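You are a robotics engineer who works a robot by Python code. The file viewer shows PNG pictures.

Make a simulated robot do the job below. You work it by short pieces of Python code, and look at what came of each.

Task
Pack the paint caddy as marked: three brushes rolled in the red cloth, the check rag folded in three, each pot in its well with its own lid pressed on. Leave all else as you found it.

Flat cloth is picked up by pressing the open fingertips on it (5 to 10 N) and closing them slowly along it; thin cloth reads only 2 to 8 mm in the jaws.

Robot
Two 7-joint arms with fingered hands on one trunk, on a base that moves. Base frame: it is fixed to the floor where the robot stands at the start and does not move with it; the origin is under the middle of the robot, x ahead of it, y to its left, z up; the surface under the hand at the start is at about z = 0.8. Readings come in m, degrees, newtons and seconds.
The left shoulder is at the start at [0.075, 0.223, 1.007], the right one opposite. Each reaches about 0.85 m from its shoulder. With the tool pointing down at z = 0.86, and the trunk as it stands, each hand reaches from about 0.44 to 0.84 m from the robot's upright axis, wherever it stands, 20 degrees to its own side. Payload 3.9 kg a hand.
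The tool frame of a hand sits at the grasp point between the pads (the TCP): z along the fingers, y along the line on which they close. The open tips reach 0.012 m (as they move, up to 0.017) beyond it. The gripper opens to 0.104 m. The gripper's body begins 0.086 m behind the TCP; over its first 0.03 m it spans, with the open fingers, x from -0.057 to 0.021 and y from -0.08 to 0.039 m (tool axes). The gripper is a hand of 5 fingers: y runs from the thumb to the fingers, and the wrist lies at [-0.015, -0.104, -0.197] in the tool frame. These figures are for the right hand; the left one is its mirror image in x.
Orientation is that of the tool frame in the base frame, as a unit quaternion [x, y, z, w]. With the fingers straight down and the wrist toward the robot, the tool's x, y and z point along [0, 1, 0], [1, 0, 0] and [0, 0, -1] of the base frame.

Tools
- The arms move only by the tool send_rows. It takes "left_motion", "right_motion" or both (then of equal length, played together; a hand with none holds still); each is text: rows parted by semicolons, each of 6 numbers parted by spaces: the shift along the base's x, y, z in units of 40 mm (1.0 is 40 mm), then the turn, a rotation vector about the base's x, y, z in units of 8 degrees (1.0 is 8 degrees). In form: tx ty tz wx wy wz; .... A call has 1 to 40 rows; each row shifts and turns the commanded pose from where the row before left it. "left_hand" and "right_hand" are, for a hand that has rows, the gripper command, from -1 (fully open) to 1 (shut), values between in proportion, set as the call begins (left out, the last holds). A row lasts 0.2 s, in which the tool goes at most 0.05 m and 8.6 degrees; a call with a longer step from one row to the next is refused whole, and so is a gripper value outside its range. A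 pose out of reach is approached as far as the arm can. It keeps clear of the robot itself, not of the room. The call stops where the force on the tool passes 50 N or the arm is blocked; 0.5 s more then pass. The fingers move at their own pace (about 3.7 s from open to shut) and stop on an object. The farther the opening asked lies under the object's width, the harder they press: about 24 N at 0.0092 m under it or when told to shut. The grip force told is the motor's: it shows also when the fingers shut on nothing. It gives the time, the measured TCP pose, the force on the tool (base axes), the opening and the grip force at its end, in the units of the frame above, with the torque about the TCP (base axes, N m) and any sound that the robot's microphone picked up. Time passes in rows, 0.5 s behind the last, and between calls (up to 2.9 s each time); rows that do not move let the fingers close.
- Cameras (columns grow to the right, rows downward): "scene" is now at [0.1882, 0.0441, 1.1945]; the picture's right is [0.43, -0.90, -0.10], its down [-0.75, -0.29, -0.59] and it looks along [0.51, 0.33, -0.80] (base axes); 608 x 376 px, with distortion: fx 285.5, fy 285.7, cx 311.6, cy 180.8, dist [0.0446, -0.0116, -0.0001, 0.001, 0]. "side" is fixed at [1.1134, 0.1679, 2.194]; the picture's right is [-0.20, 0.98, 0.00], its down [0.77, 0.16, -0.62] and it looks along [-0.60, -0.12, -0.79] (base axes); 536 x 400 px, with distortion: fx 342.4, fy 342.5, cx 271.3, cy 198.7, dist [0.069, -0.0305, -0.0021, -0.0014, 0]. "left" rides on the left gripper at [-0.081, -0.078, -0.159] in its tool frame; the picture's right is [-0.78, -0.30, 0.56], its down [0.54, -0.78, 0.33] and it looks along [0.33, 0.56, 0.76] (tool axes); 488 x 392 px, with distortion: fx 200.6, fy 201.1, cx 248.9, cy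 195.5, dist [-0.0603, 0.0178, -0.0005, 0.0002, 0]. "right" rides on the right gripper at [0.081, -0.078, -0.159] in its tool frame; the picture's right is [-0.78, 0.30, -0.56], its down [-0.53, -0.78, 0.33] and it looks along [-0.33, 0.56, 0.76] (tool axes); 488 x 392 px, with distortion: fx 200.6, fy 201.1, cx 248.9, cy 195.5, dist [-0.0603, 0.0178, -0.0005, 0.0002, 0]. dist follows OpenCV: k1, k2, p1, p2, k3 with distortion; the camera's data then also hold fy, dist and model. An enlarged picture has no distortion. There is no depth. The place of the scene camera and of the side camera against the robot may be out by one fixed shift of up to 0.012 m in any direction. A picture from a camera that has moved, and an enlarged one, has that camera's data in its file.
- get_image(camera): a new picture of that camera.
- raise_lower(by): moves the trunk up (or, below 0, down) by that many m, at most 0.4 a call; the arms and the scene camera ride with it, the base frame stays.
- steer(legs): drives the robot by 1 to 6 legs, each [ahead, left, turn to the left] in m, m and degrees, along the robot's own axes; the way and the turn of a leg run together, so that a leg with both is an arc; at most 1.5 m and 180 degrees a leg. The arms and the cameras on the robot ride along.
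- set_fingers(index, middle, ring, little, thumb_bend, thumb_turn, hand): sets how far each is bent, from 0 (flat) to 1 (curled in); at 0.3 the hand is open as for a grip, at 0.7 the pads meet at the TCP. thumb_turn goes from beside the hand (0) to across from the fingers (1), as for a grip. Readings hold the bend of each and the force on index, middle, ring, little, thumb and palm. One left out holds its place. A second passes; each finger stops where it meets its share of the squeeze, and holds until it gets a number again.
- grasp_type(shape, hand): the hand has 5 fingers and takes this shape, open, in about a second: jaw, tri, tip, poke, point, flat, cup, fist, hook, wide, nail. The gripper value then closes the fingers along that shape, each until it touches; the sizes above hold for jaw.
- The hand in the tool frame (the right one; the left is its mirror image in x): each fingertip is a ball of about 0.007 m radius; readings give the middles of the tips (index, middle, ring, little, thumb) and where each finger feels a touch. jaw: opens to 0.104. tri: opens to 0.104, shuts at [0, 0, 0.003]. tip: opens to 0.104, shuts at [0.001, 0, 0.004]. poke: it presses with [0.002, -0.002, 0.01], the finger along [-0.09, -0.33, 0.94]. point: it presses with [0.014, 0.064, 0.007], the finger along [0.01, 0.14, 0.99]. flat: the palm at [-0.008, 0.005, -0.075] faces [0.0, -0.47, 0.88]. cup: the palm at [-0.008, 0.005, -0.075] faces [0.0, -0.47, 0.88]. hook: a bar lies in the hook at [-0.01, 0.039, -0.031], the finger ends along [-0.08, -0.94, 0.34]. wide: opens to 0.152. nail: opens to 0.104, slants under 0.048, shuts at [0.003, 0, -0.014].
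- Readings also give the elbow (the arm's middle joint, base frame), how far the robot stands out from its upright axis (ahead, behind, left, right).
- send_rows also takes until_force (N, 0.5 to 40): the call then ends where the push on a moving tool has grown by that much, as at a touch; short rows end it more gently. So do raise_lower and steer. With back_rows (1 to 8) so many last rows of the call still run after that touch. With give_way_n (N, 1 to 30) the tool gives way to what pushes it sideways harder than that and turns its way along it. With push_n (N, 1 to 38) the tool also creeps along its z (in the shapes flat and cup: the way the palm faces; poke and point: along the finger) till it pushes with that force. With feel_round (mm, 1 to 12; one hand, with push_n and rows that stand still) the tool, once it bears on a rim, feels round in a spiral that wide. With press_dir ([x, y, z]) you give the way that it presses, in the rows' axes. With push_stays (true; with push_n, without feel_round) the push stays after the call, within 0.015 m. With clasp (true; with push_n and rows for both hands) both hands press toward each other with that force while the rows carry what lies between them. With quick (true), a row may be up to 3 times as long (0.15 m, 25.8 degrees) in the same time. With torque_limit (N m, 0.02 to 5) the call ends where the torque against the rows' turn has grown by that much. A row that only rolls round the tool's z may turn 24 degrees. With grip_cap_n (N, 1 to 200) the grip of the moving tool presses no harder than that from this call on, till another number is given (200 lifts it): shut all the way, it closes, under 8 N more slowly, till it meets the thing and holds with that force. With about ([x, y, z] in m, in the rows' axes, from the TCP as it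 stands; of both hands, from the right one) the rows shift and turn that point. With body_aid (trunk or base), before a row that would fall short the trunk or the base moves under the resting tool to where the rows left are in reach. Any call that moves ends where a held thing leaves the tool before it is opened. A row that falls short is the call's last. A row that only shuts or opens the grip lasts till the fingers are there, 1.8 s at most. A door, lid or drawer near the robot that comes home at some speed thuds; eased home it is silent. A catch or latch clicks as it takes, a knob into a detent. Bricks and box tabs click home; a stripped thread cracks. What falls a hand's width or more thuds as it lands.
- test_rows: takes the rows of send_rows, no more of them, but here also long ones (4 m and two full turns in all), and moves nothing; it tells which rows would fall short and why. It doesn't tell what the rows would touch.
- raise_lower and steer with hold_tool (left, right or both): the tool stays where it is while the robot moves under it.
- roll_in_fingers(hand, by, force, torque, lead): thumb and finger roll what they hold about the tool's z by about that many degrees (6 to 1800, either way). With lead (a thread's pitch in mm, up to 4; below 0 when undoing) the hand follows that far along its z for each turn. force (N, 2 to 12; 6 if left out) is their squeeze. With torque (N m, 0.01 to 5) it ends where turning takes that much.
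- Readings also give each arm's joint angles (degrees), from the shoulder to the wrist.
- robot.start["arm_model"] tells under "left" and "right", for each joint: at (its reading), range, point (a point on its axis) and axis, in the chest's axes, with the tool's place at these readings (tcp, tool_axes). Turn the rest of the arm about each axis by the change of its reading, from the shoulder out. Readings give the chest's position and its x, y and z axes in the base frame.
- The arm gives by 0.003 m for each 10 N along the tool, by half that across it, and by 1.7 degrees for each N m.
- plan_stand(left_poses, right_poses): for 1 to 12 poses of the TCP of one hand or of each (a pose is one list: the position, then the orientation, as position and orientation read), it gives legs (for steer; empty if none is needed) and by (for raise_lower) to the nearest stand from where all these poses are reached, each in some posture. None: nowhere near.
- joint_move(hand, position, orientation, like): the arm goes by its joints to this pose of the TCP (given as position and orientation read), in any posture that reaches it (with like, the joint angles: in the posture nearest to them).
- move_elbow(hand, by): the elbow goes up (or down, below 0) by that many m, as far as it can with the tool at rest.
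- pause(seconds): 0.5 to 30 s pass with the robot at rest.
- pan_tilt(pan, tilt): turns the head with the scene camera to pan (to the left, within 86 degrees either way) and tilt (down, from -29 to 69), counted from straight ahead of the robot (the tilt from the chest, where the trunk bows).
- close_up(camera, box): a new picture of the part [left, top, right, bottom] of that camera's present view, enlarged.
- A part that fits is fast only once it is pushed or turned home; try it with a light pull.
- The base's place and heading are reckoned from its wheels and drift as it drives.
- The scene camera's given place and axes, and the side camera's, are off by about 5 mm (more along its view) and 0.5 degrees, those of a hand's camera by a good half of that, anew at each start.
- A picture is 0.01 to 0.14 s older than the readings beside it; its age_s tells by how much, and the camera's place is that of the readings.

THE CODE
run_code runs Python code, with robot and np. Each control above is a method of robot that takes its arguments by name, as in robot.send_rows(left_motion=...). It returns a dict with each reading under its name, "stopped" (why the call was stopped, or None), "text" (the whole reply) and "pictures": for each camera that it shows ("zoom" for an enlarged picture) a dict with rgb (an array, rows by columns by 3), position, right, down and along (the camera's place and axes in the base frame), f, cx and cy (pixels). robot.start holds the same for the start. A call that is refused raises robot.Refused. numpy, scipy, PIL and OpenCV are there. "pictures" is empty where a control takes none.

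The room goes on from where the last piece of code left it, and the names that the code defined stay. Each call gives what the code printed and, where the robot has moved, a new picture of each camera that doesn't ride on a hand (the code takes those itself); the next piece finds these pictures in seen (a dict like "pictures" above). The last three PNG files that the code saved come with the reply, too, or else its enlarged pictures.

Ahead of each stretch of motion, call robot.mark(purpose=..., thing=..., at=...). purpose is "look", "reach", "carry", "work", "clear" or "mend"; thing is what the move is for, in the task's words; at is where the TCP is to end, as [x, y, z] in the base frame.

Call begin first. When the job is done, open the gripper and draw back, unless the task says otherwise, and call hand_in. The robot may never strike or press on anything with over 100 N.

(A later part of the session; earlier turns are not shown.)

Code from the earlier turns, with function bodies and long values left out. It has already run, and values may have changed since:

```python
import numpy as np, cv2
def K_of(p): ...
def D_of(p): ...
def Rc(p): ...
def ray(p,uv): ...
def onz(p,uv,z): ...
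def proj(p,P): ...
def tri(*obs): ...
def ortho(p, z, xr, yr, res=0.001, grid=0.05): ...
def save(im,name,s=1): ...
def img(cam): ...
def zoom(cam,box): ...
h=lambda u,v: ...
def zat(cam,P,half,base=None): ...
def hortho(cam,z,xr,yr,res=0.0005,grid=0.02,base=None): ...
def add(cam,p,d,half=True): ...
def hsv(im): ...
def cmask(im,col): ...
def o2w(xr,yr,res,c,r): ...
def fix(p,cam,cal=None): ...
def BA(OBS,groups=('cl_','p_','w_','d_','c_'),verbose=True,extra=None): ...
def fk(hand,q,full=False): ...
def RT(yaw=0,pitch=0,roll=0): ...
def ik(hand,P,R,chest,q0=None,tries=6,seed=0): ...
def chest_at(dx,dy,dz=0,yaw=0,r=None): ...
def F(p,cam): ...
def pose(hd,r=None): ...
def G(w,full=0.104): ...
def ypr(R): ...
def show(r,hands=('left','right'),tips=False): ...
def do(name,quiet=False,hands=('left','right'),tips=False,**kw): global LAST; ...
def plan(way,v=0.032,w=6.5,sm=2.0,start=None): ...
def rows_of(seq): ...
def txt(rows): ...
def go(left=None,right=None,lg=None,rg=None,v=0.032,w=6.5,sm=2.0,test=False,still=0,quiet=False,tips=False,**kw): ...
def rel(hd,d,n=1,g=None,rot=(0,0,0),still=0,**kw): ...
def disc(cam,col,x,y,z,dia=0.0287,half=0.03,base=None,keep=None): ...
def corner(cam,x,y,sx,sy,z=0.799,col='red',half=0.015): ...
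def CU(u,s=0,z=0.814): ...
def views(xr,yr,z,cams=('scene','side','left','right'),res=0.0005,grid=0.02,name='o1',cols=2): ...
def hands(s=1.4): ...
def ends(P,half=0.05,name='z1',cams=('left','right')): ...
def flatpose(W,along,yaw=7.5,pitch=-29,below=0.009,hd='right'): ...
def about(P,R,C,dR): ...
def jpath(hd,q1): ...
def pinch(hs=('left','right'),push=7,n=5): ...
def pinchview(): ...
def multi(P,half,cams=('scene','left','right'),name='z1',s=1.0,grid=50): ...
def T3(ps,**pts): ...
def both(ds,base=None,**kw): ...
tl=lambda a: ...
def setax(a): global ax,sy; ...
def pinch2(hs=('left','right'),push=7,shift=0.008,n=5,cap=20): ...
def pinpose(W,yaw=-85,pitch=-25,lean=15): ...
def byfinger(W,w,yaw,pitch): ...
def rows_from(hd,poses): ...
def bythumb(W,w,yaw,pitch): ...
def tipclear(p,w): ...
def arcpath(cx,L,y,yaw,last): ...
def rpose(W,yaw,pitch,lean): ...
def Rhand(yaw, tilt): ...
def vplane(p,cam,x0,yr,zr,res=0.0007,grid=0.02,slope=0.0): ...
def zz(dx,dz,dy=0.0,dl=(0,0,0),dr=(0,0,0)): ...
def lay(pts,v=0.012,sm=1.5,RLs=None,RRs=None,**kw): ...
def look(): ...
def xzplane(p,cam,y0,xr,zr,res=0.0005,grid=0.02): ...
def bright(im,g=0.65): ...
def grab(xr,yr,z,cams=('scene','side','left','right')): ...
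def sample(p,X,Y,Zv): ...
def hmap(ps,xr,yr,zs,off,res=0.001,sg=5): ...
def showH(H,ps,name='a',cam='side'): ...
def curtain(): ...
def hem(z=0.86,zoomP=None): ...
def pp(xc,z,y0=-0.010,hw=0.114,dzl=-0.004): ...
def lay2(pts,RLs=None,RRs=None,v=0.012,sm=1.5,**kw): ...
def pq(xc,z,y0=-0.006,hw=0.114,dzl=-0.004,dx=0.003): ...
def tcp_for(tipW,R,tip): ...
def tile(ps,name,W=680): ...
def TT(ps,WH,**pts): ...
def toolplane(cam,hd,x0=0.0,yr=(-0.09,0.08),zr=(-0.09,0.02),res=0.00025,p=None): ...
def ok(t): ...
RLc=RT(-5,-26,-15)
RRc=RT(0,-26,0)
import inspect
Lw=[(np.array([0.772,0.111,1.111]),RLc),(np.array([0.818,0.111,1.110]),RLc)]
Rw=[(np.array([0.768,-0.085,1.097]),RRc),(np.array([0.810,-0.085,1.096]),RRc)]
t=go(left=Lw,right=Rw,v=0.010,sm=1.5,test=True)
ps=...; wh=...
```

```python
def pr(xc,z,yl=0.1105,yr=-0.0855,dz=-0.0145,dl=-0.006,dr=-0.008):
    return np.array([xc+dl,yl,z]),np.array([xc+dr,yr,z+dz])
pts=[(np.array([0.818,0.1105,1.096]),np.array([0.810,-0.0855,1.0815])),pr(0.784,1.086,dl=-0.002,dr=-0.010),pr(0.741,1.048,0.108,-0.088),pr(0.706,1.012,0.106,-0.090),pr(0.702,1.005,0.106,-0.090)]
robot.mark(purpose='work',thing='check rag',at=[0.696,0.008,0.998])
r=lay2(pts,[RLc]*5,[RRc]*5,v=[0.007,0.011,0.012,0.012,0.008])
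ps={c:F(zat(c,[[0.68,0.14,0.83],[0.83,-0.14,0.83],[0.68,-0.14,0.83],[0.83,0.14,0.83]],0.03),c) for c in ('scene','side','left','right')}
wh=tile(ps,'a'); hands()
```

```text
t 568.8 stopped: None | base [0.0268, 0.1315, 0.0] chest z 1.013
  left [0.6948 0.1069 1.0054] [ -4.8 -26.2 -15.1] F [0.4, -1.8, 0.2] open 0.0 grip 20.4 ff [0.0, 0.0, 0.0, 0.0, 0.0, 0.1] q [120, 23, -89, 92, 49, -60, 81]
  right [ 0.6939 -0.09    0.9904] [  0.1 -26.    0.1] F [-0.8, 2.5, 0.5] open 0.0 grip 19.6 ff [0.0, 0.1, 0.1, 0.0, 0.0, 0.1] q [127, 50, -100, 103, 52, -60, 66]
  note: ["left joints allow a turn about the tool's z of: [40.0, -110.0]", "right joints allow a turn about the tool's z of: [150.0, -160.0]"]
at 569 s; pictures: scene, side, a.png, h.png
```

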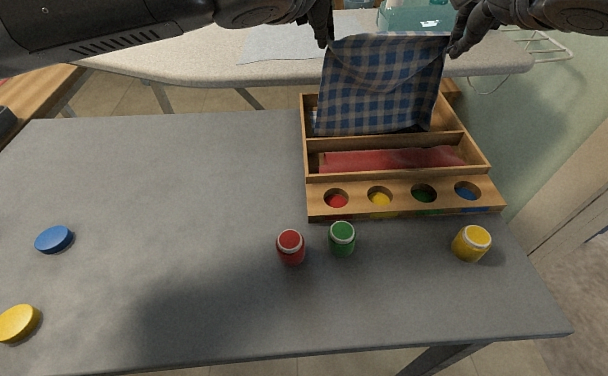

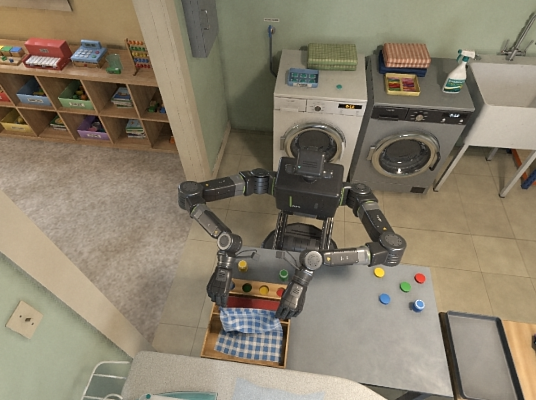

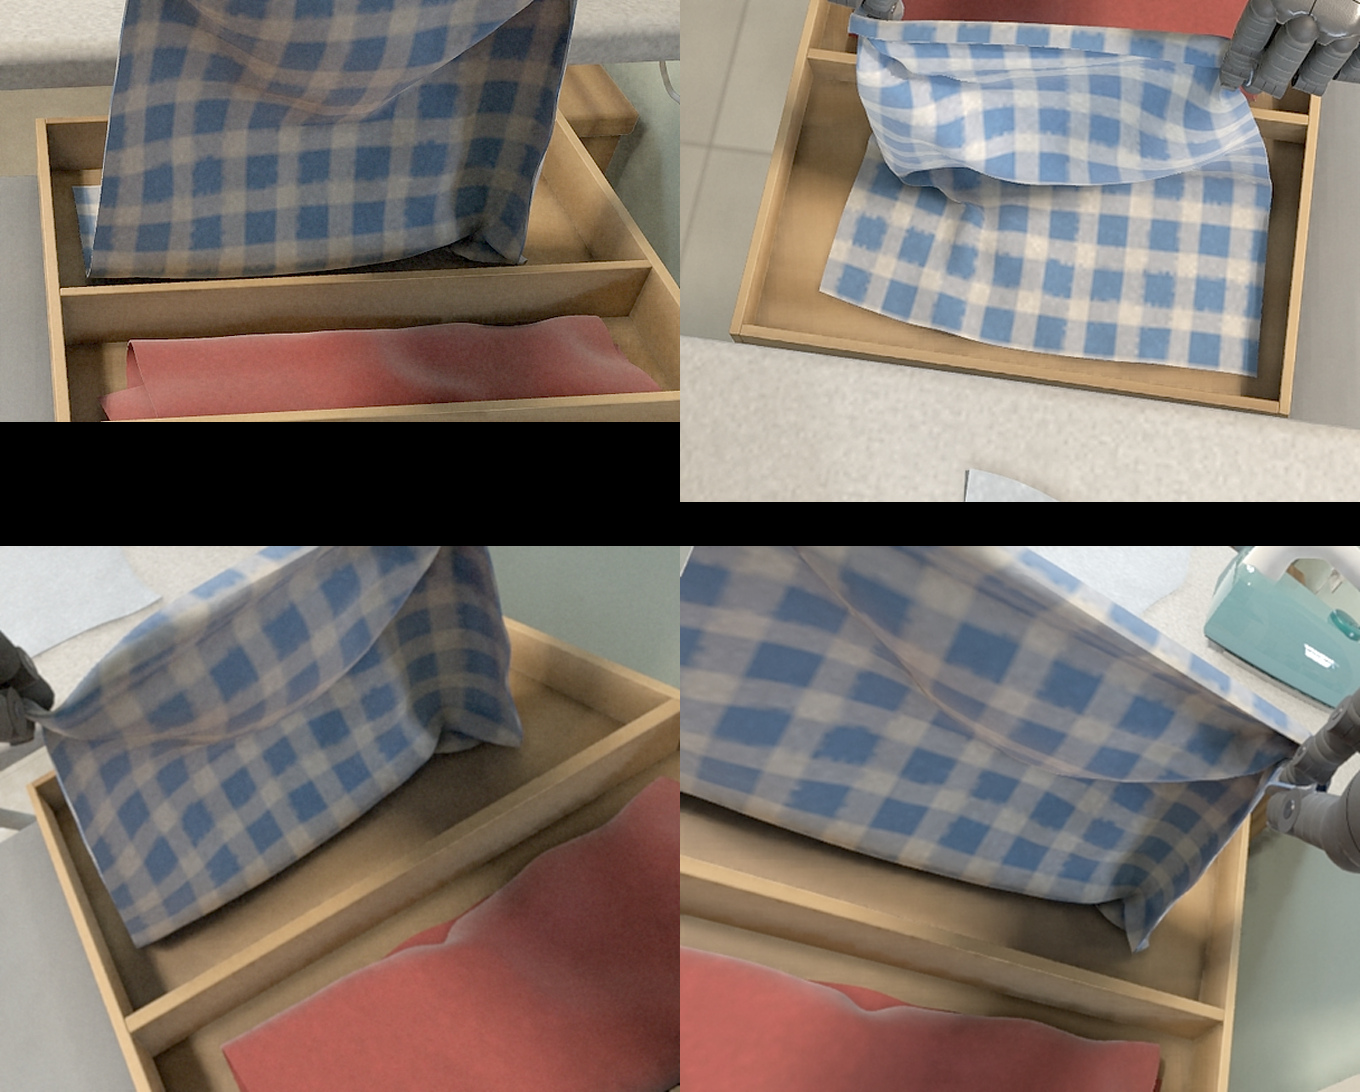

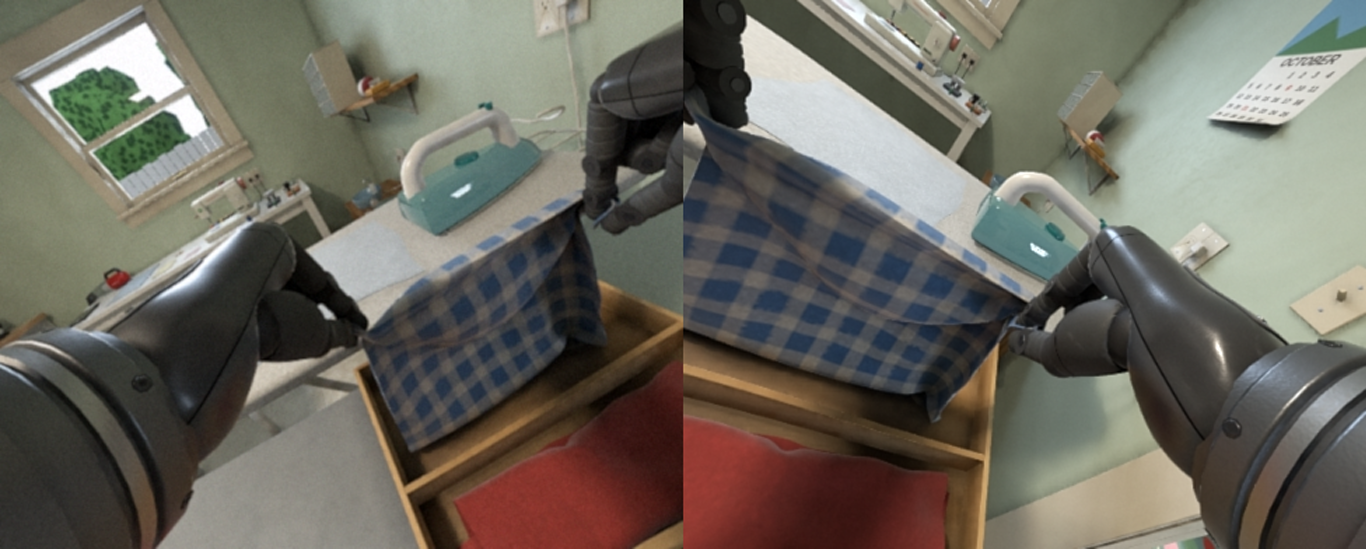

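```python
TT(ps,wh,lb=[(86,276),(1272,185),(137,948)],rb=[(526,262),(520,747),(1136,951)],kink=[(478,237),(441,735),(1130,900)])
views((0.66,0.84),(-0.17,0.17),0.807,cams=('side','scene'),cols=1)
```

```text
lb (array([0.6954, 0.1287, 0.8164]), [0.0027, 0.0027, 0.0008])
rb (array([ 0.7039, -0.1048,  0.8167]), [0.0019, 0.0021, 0.001])
kink (array([ 0.7359, -0.0902,  0.8076]), [0.0018, 0.0048, 0.0032])
at 569 s; pictures: o1.png
```

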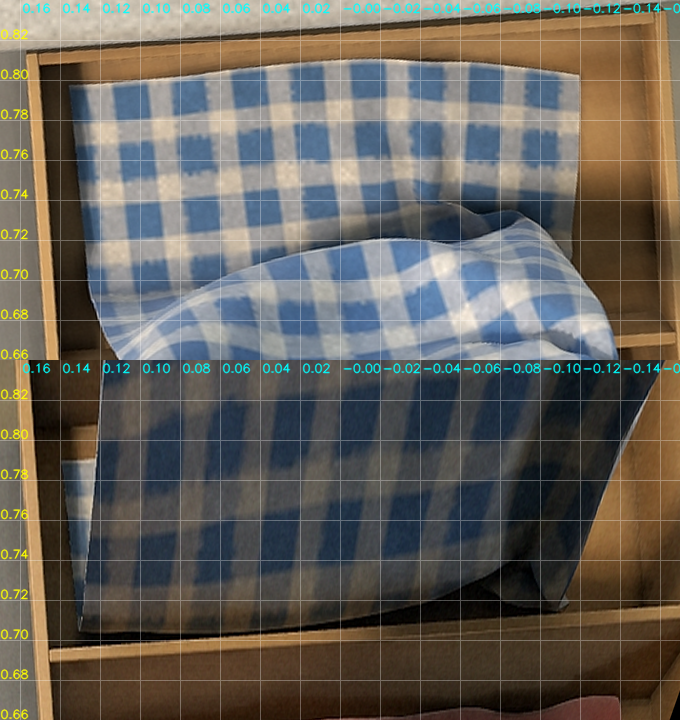

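```python
RLd=RT(-5,-36,-15); RRd=RT(0,-36,0); RLm=RT(-5,-31,-15); RRm=RT(0,-31,0)
pts=[pr(0.730,0.993,0.107,-0.088),pr(0.770,0.953,0.109,-0.086),pr(0.800,0.922,0.111,-0.084),pr(0.806,0.892,0.111,-0.084)]
RLs=[RLc,RLm,RLd,RLd]; RRs=[RRc,RRm,RRd,RRd]
t=go(left=[(p[0],R) for p,R in zip(pts,RLs)],right=[(p[1],R) for p,R in zip(pts,RRs)],v=0.012,sm=1.5,test=True)
if 'every row is in reach' in str(t):
    robot.mark(purpose='work',thing='check rag',at=[0.80,0.013,0.885])
    r=lay2(pts,RLs,RRs,v=[0.010,0.012,0.012,0.009])
    ps={c:F(zat(c,[[0.68,0.14,0.83],[0.83,-0.14,0.83],[0.68,-0.14,0.83],[0.83,0.14,0.83]],0.03),c) for c in ('scene','side','left','right')}
    wh=tile(ps,'a'); hands()
```

```text
16 rows: every row is in reach
left fingertips at the last pose, as now bent (base frame): [[0.802, 0.107, 0.891], [0.769, 0.138, 0.935], [0.768, 0.155, 0.935], [0.766, 0.168, 0.936], [0.801, 0.119, 0.885]]
right fingertips at the last pose, as now bent (base frame): [[0.804, -0.082, 0.878], [0.761, -0.093, 0.923], [0.756, -0.109, 0.929], [0.752, -0.121, 0.931], [0.793, -0.083, 0.869]]
t 572.9 stopped: None | base [0.0268, 0.1315, 0.0] chest z 1.0131
  left [0.7999 0.11   0.8911] [ -5.  -35.8 -14.9] F [-0.1, -0.9, 0.1] open 0.0 grip 20.0 ff [0.0, 0.0, 0.0, 0.1, 0.0, 0.0] q [103, 17, -93, 73, 21, -40, 88]
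  right [ 0.7977 -0.0844  0.8776] [  0.5 -35.8  -0.6] F [-0.8, 1.5, 0.5] open 0.0 grip 20.1 ff [0.0, 0.0, 0.0, 0.1, 0.1, 0.0] q [107, 41, -100, 86, 20, -44, 83]
  note: ["left joints allow a turn about the tool's z of: [90.0, -90.0]", "right joints allow a turn about the tool's z of: [120.0, -50.0]"]
at 573 s; pictures: scene, side, a.png, h.png
```

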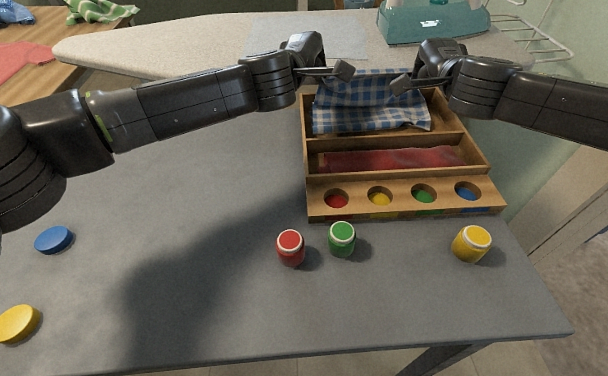

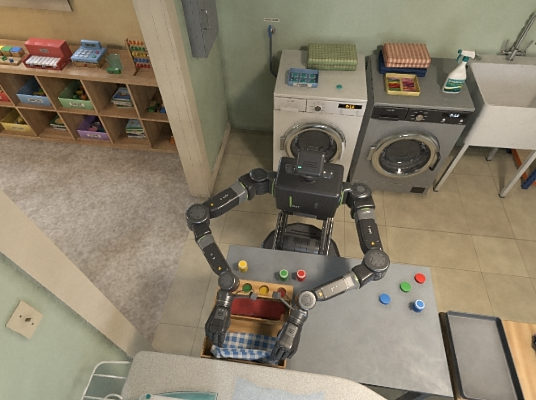

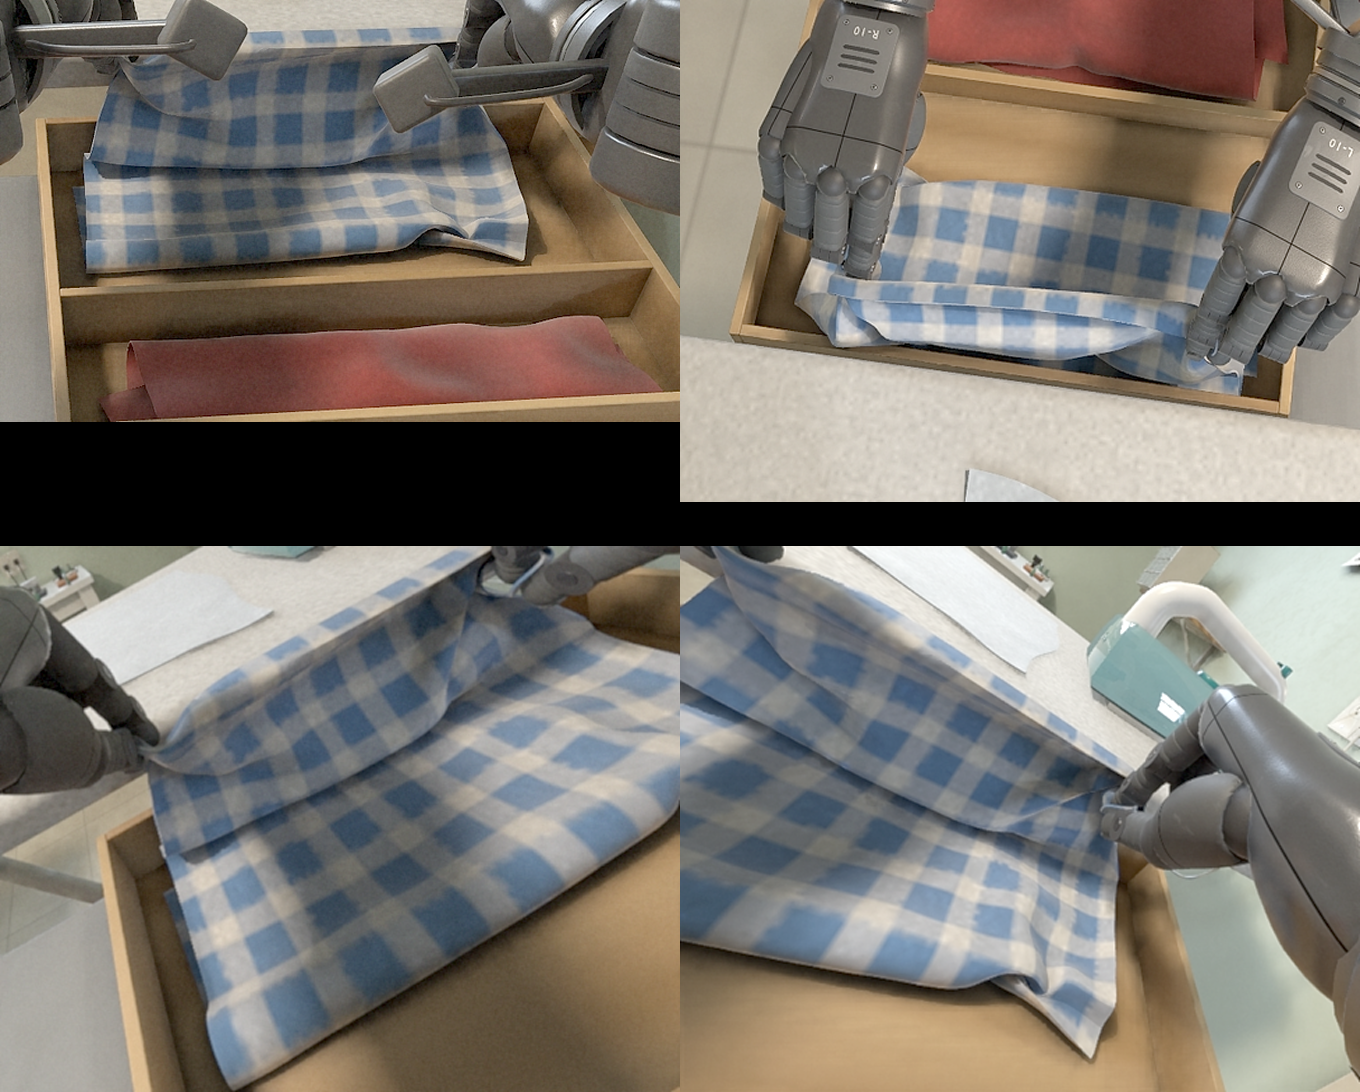

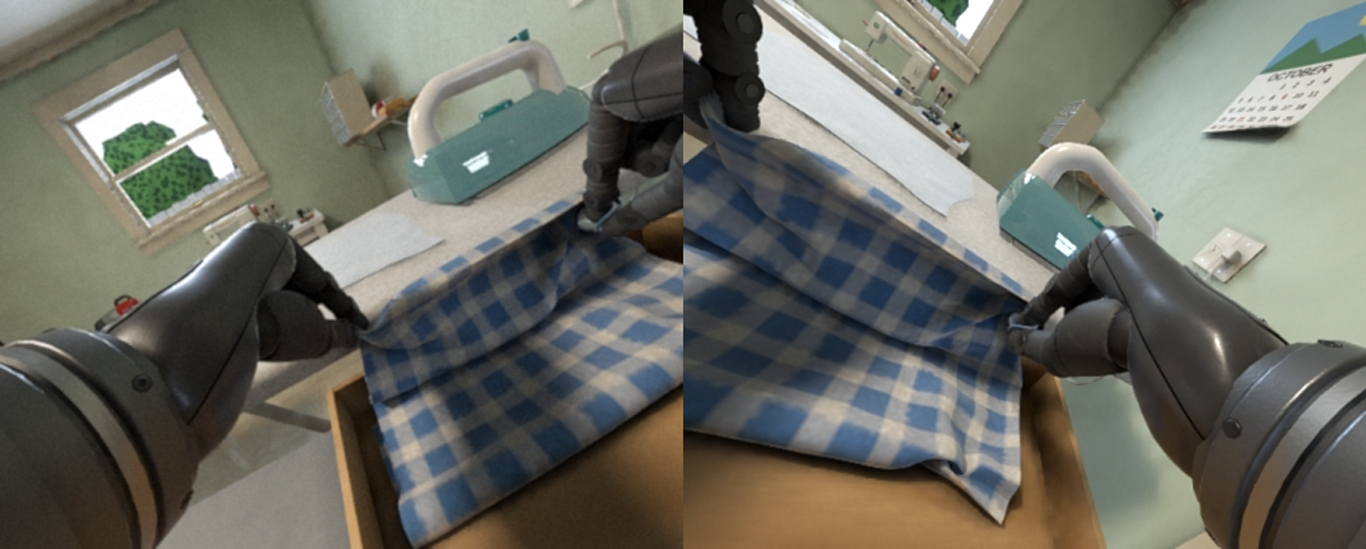

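```python
TT(ps,wh,f1l=[(87,273),(234,1089)],f1r=[(523,260),(1091,1059)],f2l=[(85,157),(1242,393),(163,855)],kink=[(432,230),(1010,975)])
views((0.66,0.86),(-0.17,0.17),0.818,cams=('side','scene','left','right'),cols=2)
```

```text
f1l (array([0.712 , 0.1307, 0.8044]), [0.0001, 0.0001])
f1r (array([ 0.717 , -0.112 ,  0.8095]), [0.0014, 0.0014])
f2l (array([0.8089, 0.1311, 0.8148]), [0.0006, 0.0013, 0.0008])
kink (array([ 0.7344, -0.064 ,  0.8164]), [0.0015, 0.0015])
at 573 s; pictures: o1.png
```

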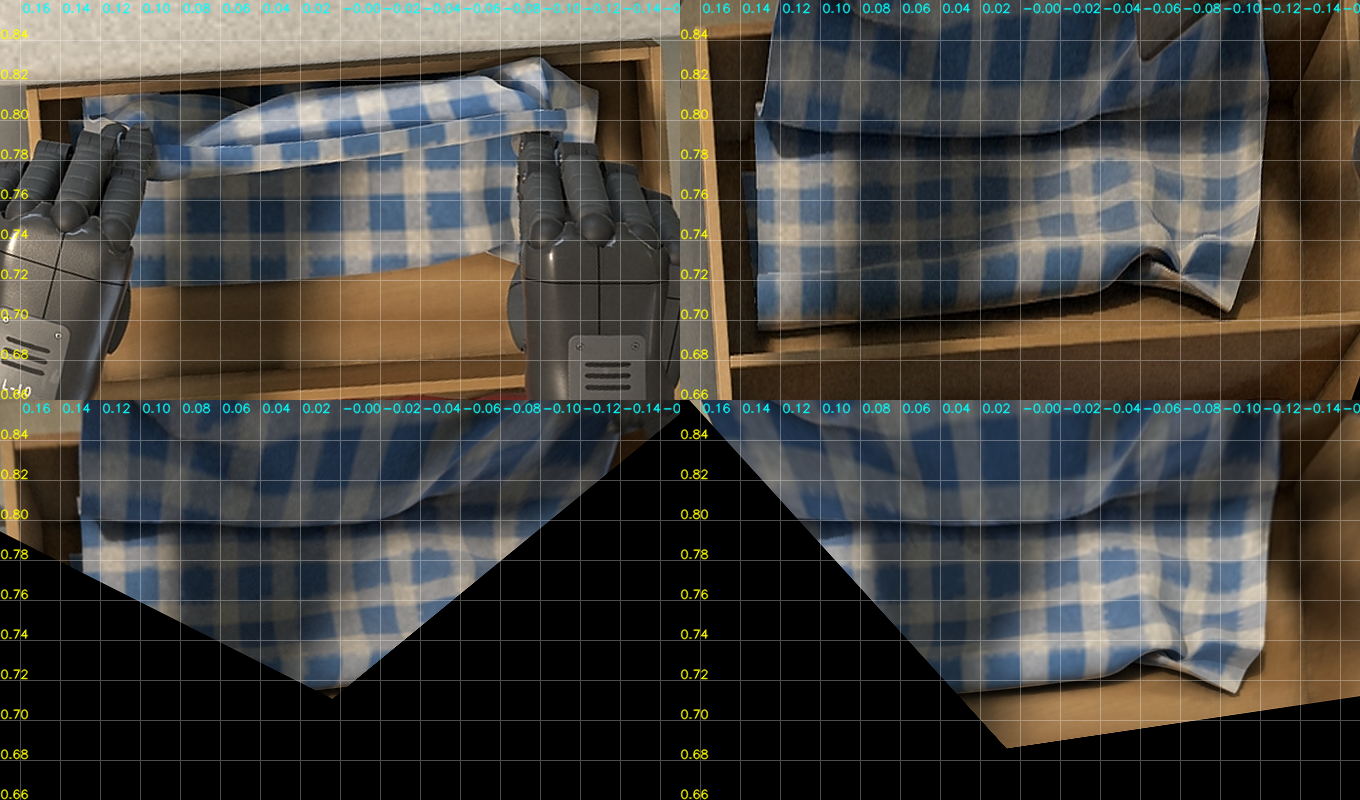

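```python
pts=[pr(0.792,0.918,0.110,-0.085),pr(0.757,0.952,0.109,-0.086),pr(0.720,0.990,0.107,-0.088),pr(0.698,1.005,0.106,-0.089),pr(0.684,0.994,0.105,-0.090),pr(0.679,0.982,0.105,-0.090)]
RLs=[RLd,RLm,RLc,RLc,RLc,RLc]; RRs=[RRd,RRm,RRc,RRc,RRc,RRc]
t=go(left=[(p[0],R) for p,R in zip(pts,RLs)],right=[(p[1],R) for p,R in zip(pts,RRs)],v=0.012,sm=1.5,test=True)
if 'every row is in reach' in str(t):
    robot.mark(purpose='mend',thing='check rag',at=[0.672,0.008,0.975])
    r=lay2(pts,RLs,RRs,v=[0.012,0.014,0.014,0.010,0.008,0.007])
    ps={c:F(zat(c,[[0.68,0.14,0.83],[0.83,-0.14,0.83],[0.68,-0.14,0.83],[0.83,0.14,0.83]],0.03),c) for c in ('scene','side','left','right')}
    wh=tile(ps,'a'); views((0.66,0.84),(-0.17,0.17),0.807,cams=('side',),cols=1)
```

```text
18 rows: every row is in reach
left fingertips at the last pose, as now bent (base frame): [[0.674, 0.102, 0.981], [0.65, 0.132, 1.031], [0.649, 0.149, 1.031], [0.647, 0.163, 1.033], [0.673, 0.114, 0.976]]
right fingertips at the last pose, as now bent (base frame): [[0.677, -0.088, 0.967], [0.643, -0.099, 1.019], [0.638, -0.115, 1.025], [0.635, -0.127, 1.028], [0.665, -0.088, 0.96]]
t 577.3 stopped: None | base [0.0268, 0.1315, 0.0] chest z 1.013
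  left [0.6731 0.1055 0.9827] [ -5. -26. -15.] F [0.2, -1.6, 0.3] open 0.0 grip 19.4 ff [0.0, 0.0, 0.1, 0.0, 0.0, 0.1] q [117, 25, -89, 98, 45, -62, 85]
  right [ 0.671  -0.0902  0.9681] [ -0.4 -26.5   0.3] F [-0.7, 2.2, 0.7] open 0.0 grip 19.1 ff [0.0, 0.0, 0.0, 0.0, 0.0, 0.0] q [126, 53, -101, 110, 47, -61, 71]
  note: ["left joints allow a turn about the tool's z of: [40.0, -130.0]", "right joints allow a turn about the tool's z of: [130.0, -200.0]"]
at 578 s; pictures: scene, side, a.png, o1.png
```

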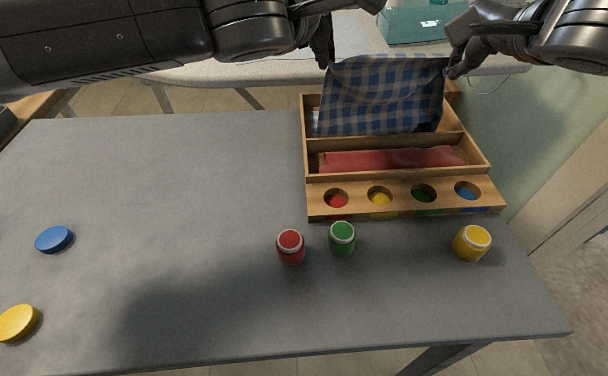

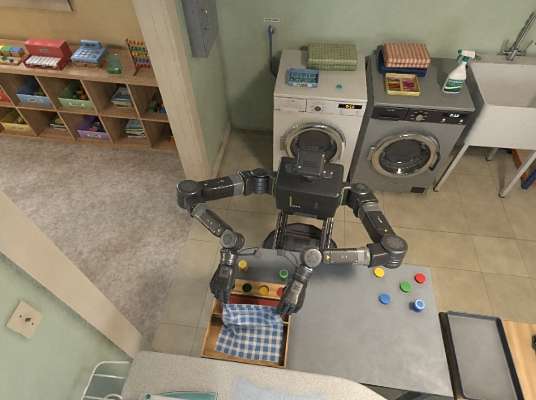

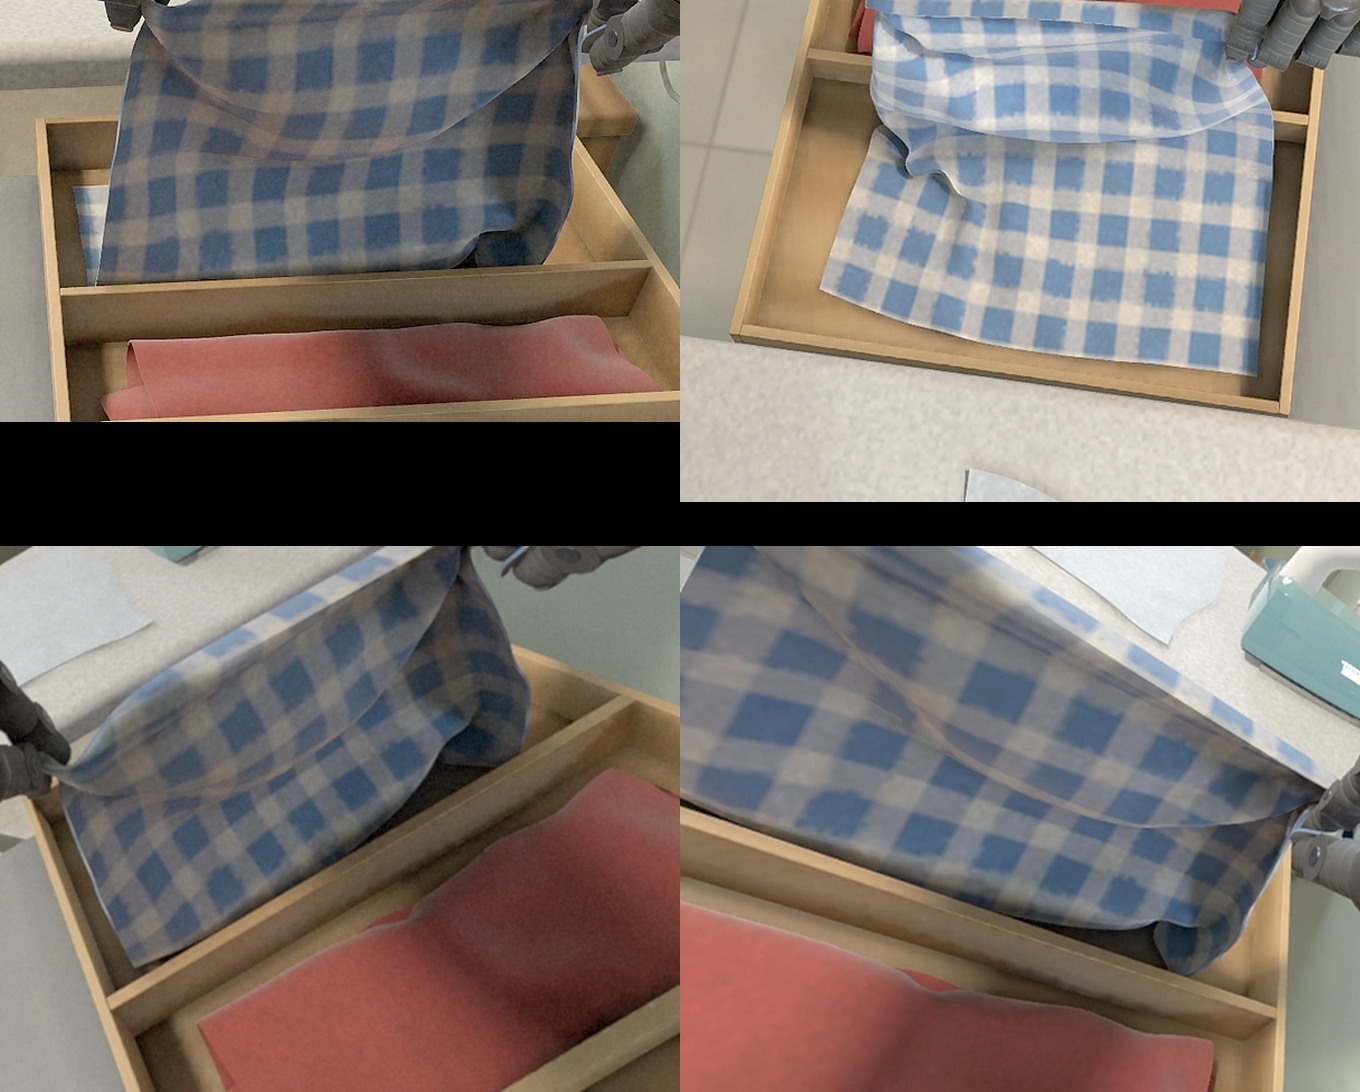

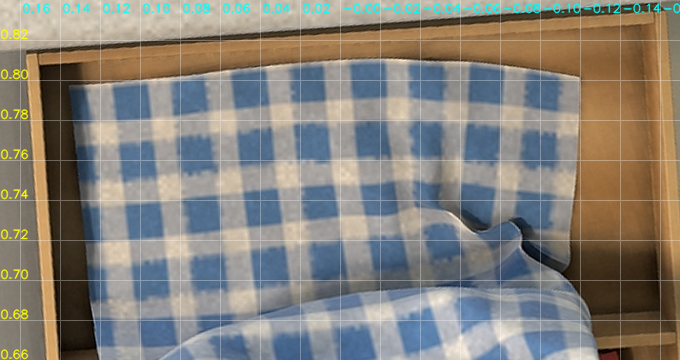

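```python
ps={c:F(zat(c,[[0.715,-0.08,0.825]],0.065),c) for c in ('scene','side','left','right')}
wh=tile(ps,'a',W=600)
```

```text
at 578 s; pictures: a.png
```

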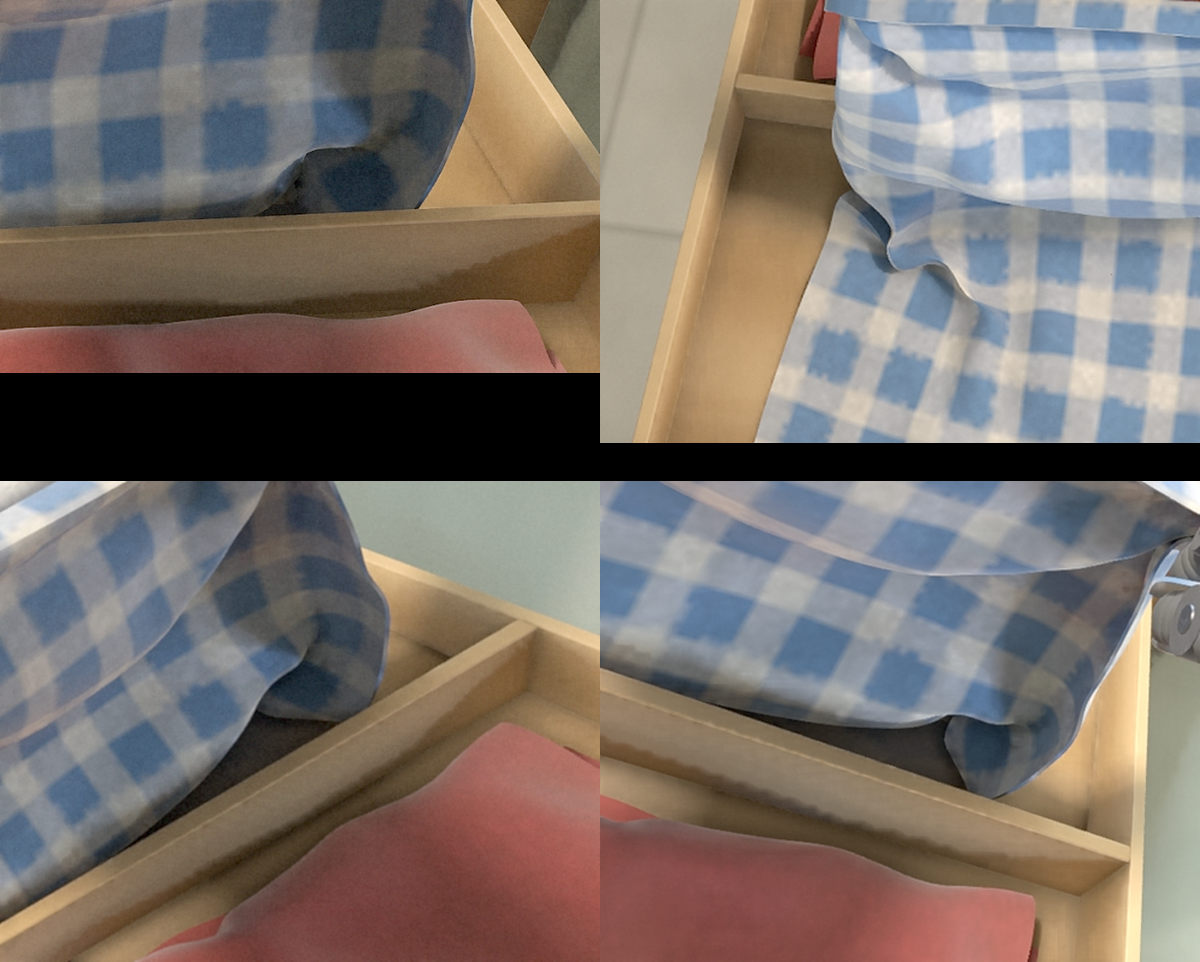

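```python
pts=[(np.array([0.672,0.105,1.003]),np.array([0.662,-0.0905,1.004])),
     (np.array([0.660,0.104,0.995]),np.array([0.642,-0.0905,0.988])),
     (np.array([0.658,0.104,0.981]),np.array([0.636,-0.0895,0.968]))]
t=go(left=[(p[0],RLc) for p in pts],right=[(p[1],RRc) for p in pts],v=0.012,sm=1.5,test=True)
if 'every row is in reach' in str(t):
    robot.mark(purpose='mend',thing='check rag',at=[0.647,0.007,0.975])
    r=lay2(pts,[RLc]*3,[RRc]*3,v=[0.010,0.008,0.007])
    ps={c:F(zat(c,[[0.68,0.14,0.83],[0.83,-0.14,0.83],[0.68,-0.14,0.83],[0.83,0.14,0.83]],0.03),c) for c in ('scene','side','left','right')}
    wh=tile(ps,'a'); views((0.66,0.84),(-0.17,0.17),0.807,cams=('side',),cols=1)
```

```text
9 rows: every row is in reach
left fingertips at the last pose, as now bent (base frame): [[0.659, 0.1, 0.979], [0.634, 0.13, 1.029], [0.633, 0.147, 1.03], [0.631, 0.161, 1.031], [0.658, 0.112, 0.975]]
right fingertips at the last pose, as now bent (base frame): [[0.642, -0.087, 0.966], [0.608, -0.098, 1.019], [0.604, -0.114, 1.025], [0.6, -0.126, 1.028], [0.63, -0.088, 0.96]]
t 580.4 stopped: None | base [0.0268, 0.1315, 0.0] chest z 1.0132
  left [0.6575 0.1038 0.9808] [ -5.  -25.9 -15.1] F [0.1, -0.7, 0.0] open 0.0 grip 20.2 ff [0.1, 0.0, 0.0, 0.0, 0.0, 0.0] q [118, 25, -90, 102, 45, -64, 87]
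  right [ 0.6358 -0.0896  0.9681] [ -0.1 -25.9  -0.2] F [-0.6, 1.2, 0.3] open 0.0 grip 19.9 ff [0.0, 0.1, 0.0, 0.1, 0.0, 0.0] q [128, 57, -101, 118, 48, -65, 73]
  note: ["left joints allow a turn about the tool's z of: [40.0, -130.0]", "right joints allow a turn about the tool's z of: [120.0, -210.0]"]
at 580 s; pictures: scene, side, a.png, o1.png
```

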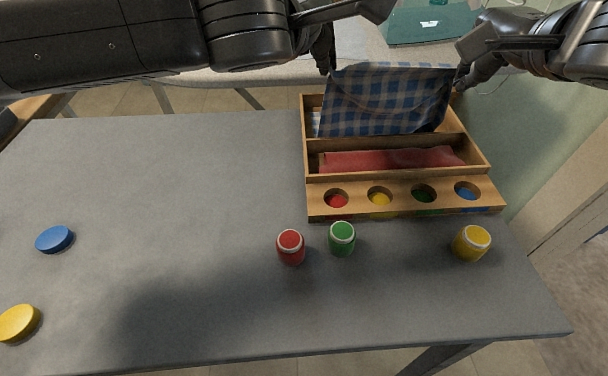

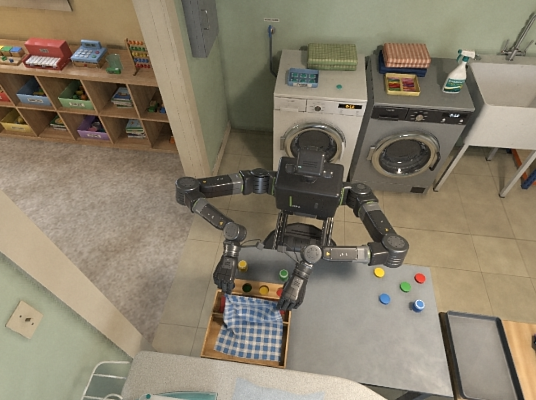

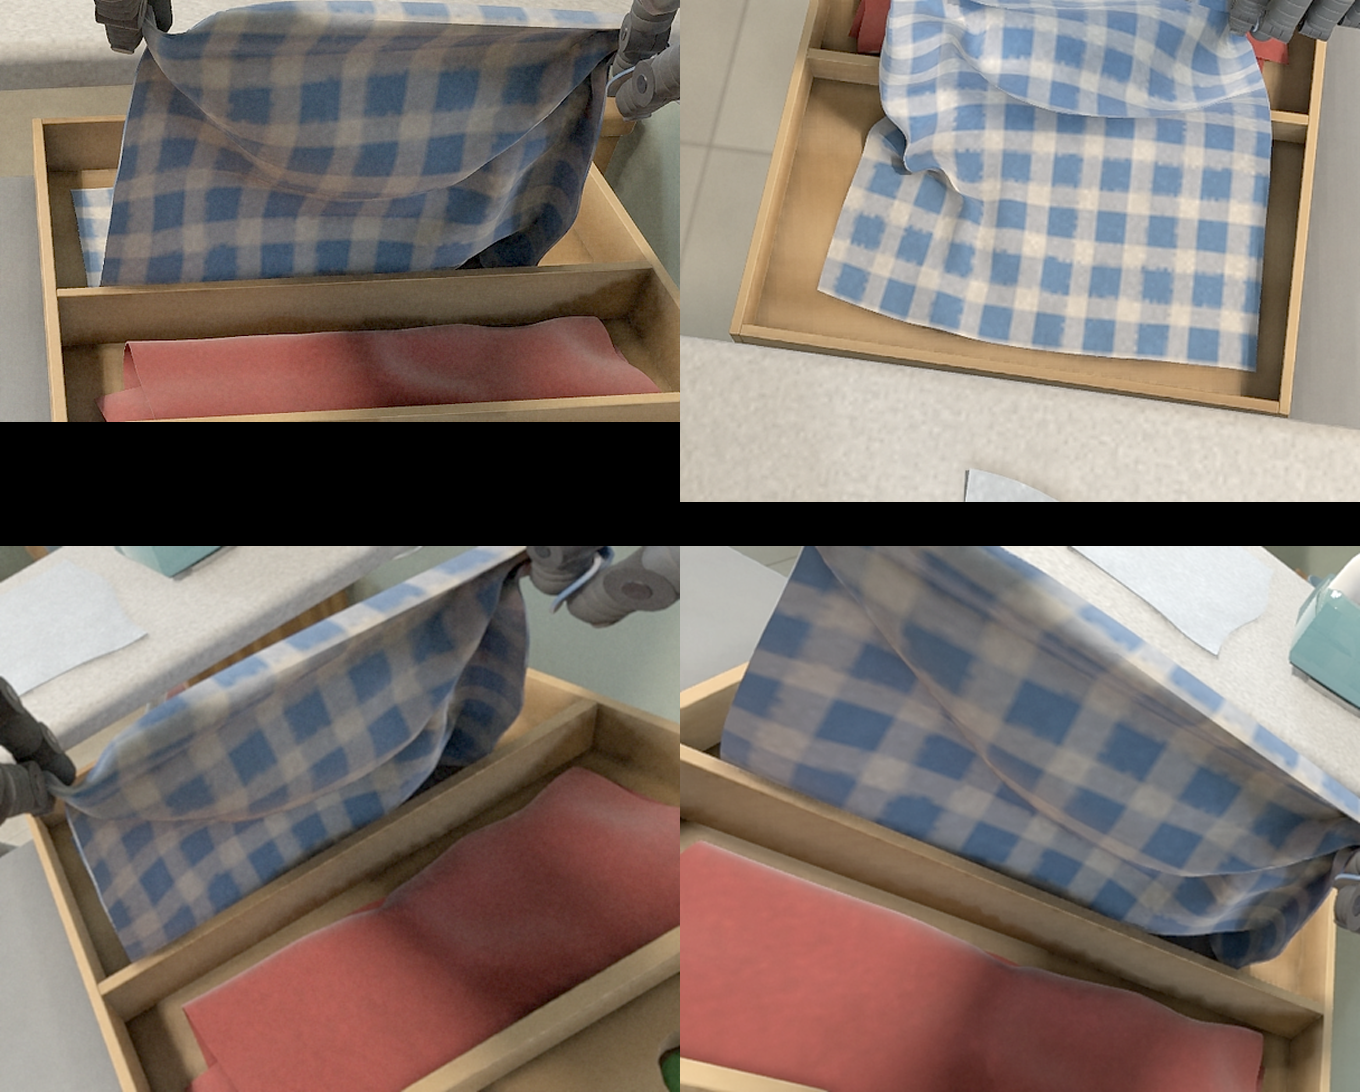

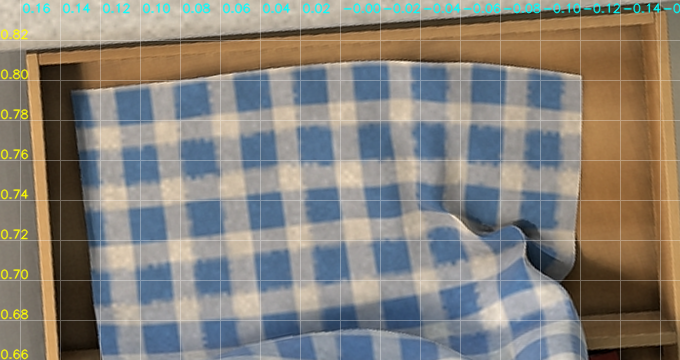

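```python
def two(xl,xr,z,yl,sep=0.195,dz=-0.0145): return np.array([xl,yl,z]),np.array([xr,yl-sep,z+dz])
pts=[two(0.700,0.700,0.970,0.106),two(0.740,0.746,0.931,0.108),two(0.770,0.780,0.900,0.110,0.1935),two(0.779,0.790,0.870,0.110,0.193)]
RLs=[RLc,RLm,RLd,RLd]; RRs=[RRc,RRm,RRd,RRd]
t=go(left=[(p[0],R) for p,R in zip(pts,RLs)],right=[(p[1],R) for p,R in zip(pts,RRs)],v=0.012,sm=1.5,test=True)
if 'every row is in reach' in str(t):
    robot.mark(purpose='work',thing='check rag',at=[0.785,0.013,0.863])
    r=lay2(pts,RLs,RRs,v=[0.012,0.012,0.012,0.009])
    ps={c:F(zat(c,[[0.68,0.14,0.83],[0.83,-0.14,0.83],[0.68,-0.14,0.83],[0.83,0.14,0.83]],0.03),c) for c in ('scene','side','left','right')}
    wh=tile(ps,'a'); views((0.66,0.86),(-0.17,0.17),0.818,cams=('side','scene','left','right'),cols=2)
```

```text
19 rows: every row is in reach
left fingertips at the last pose, as now bent (base frame): [[0.78, 0.107, 0.868], [0.748, 0.137, 0.913], [0.747, 0.154, 0.913], [0.745, 0.168, 0.914], [0.781, 0.118, 0.864]]
right fingertips at the last pose, as now bent (base frame): [[0.797, -0.081, 0.855], [0.754, -0.092, 0.9], [0.749, -0.108, 0.906], [0.745, -0.12, 0.908], [0.785, -0.082, 0.847]]
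t 584.7 stopped: None | base [0.0268, 0.1315, 0.0] chest z 1.0139
  left [0.7793 0.1097 0.8697] [ -4.9 -36.  -15.1] F [0.2, -1.6, 0.3] open 0.0 grip 19.6 ff [0.1, 0.1, 0.0, 0.0, 0.0, 0.0] q [100, 19, -93, 79, 16, -43, 92]
  right [ 0.7904 -0.0829  0.8546] [  0.  -35.9   0.2] F [-1.3, 2.3, 0.4] open 0.0 grip 19.8 ff [0.0, 0.0, 0.1, 0.0, 0.0, 0.0] q [104, 42, -101, 87, 16, -44, 87]
  note: ["left joints allow a turn about the tool's z of: [100.0, -110.0]", "right joints allow a turn about the tool's z of: [130.0, -120.0]"]
at 585 s; pictures: scene, side, a.png, o1.png
```

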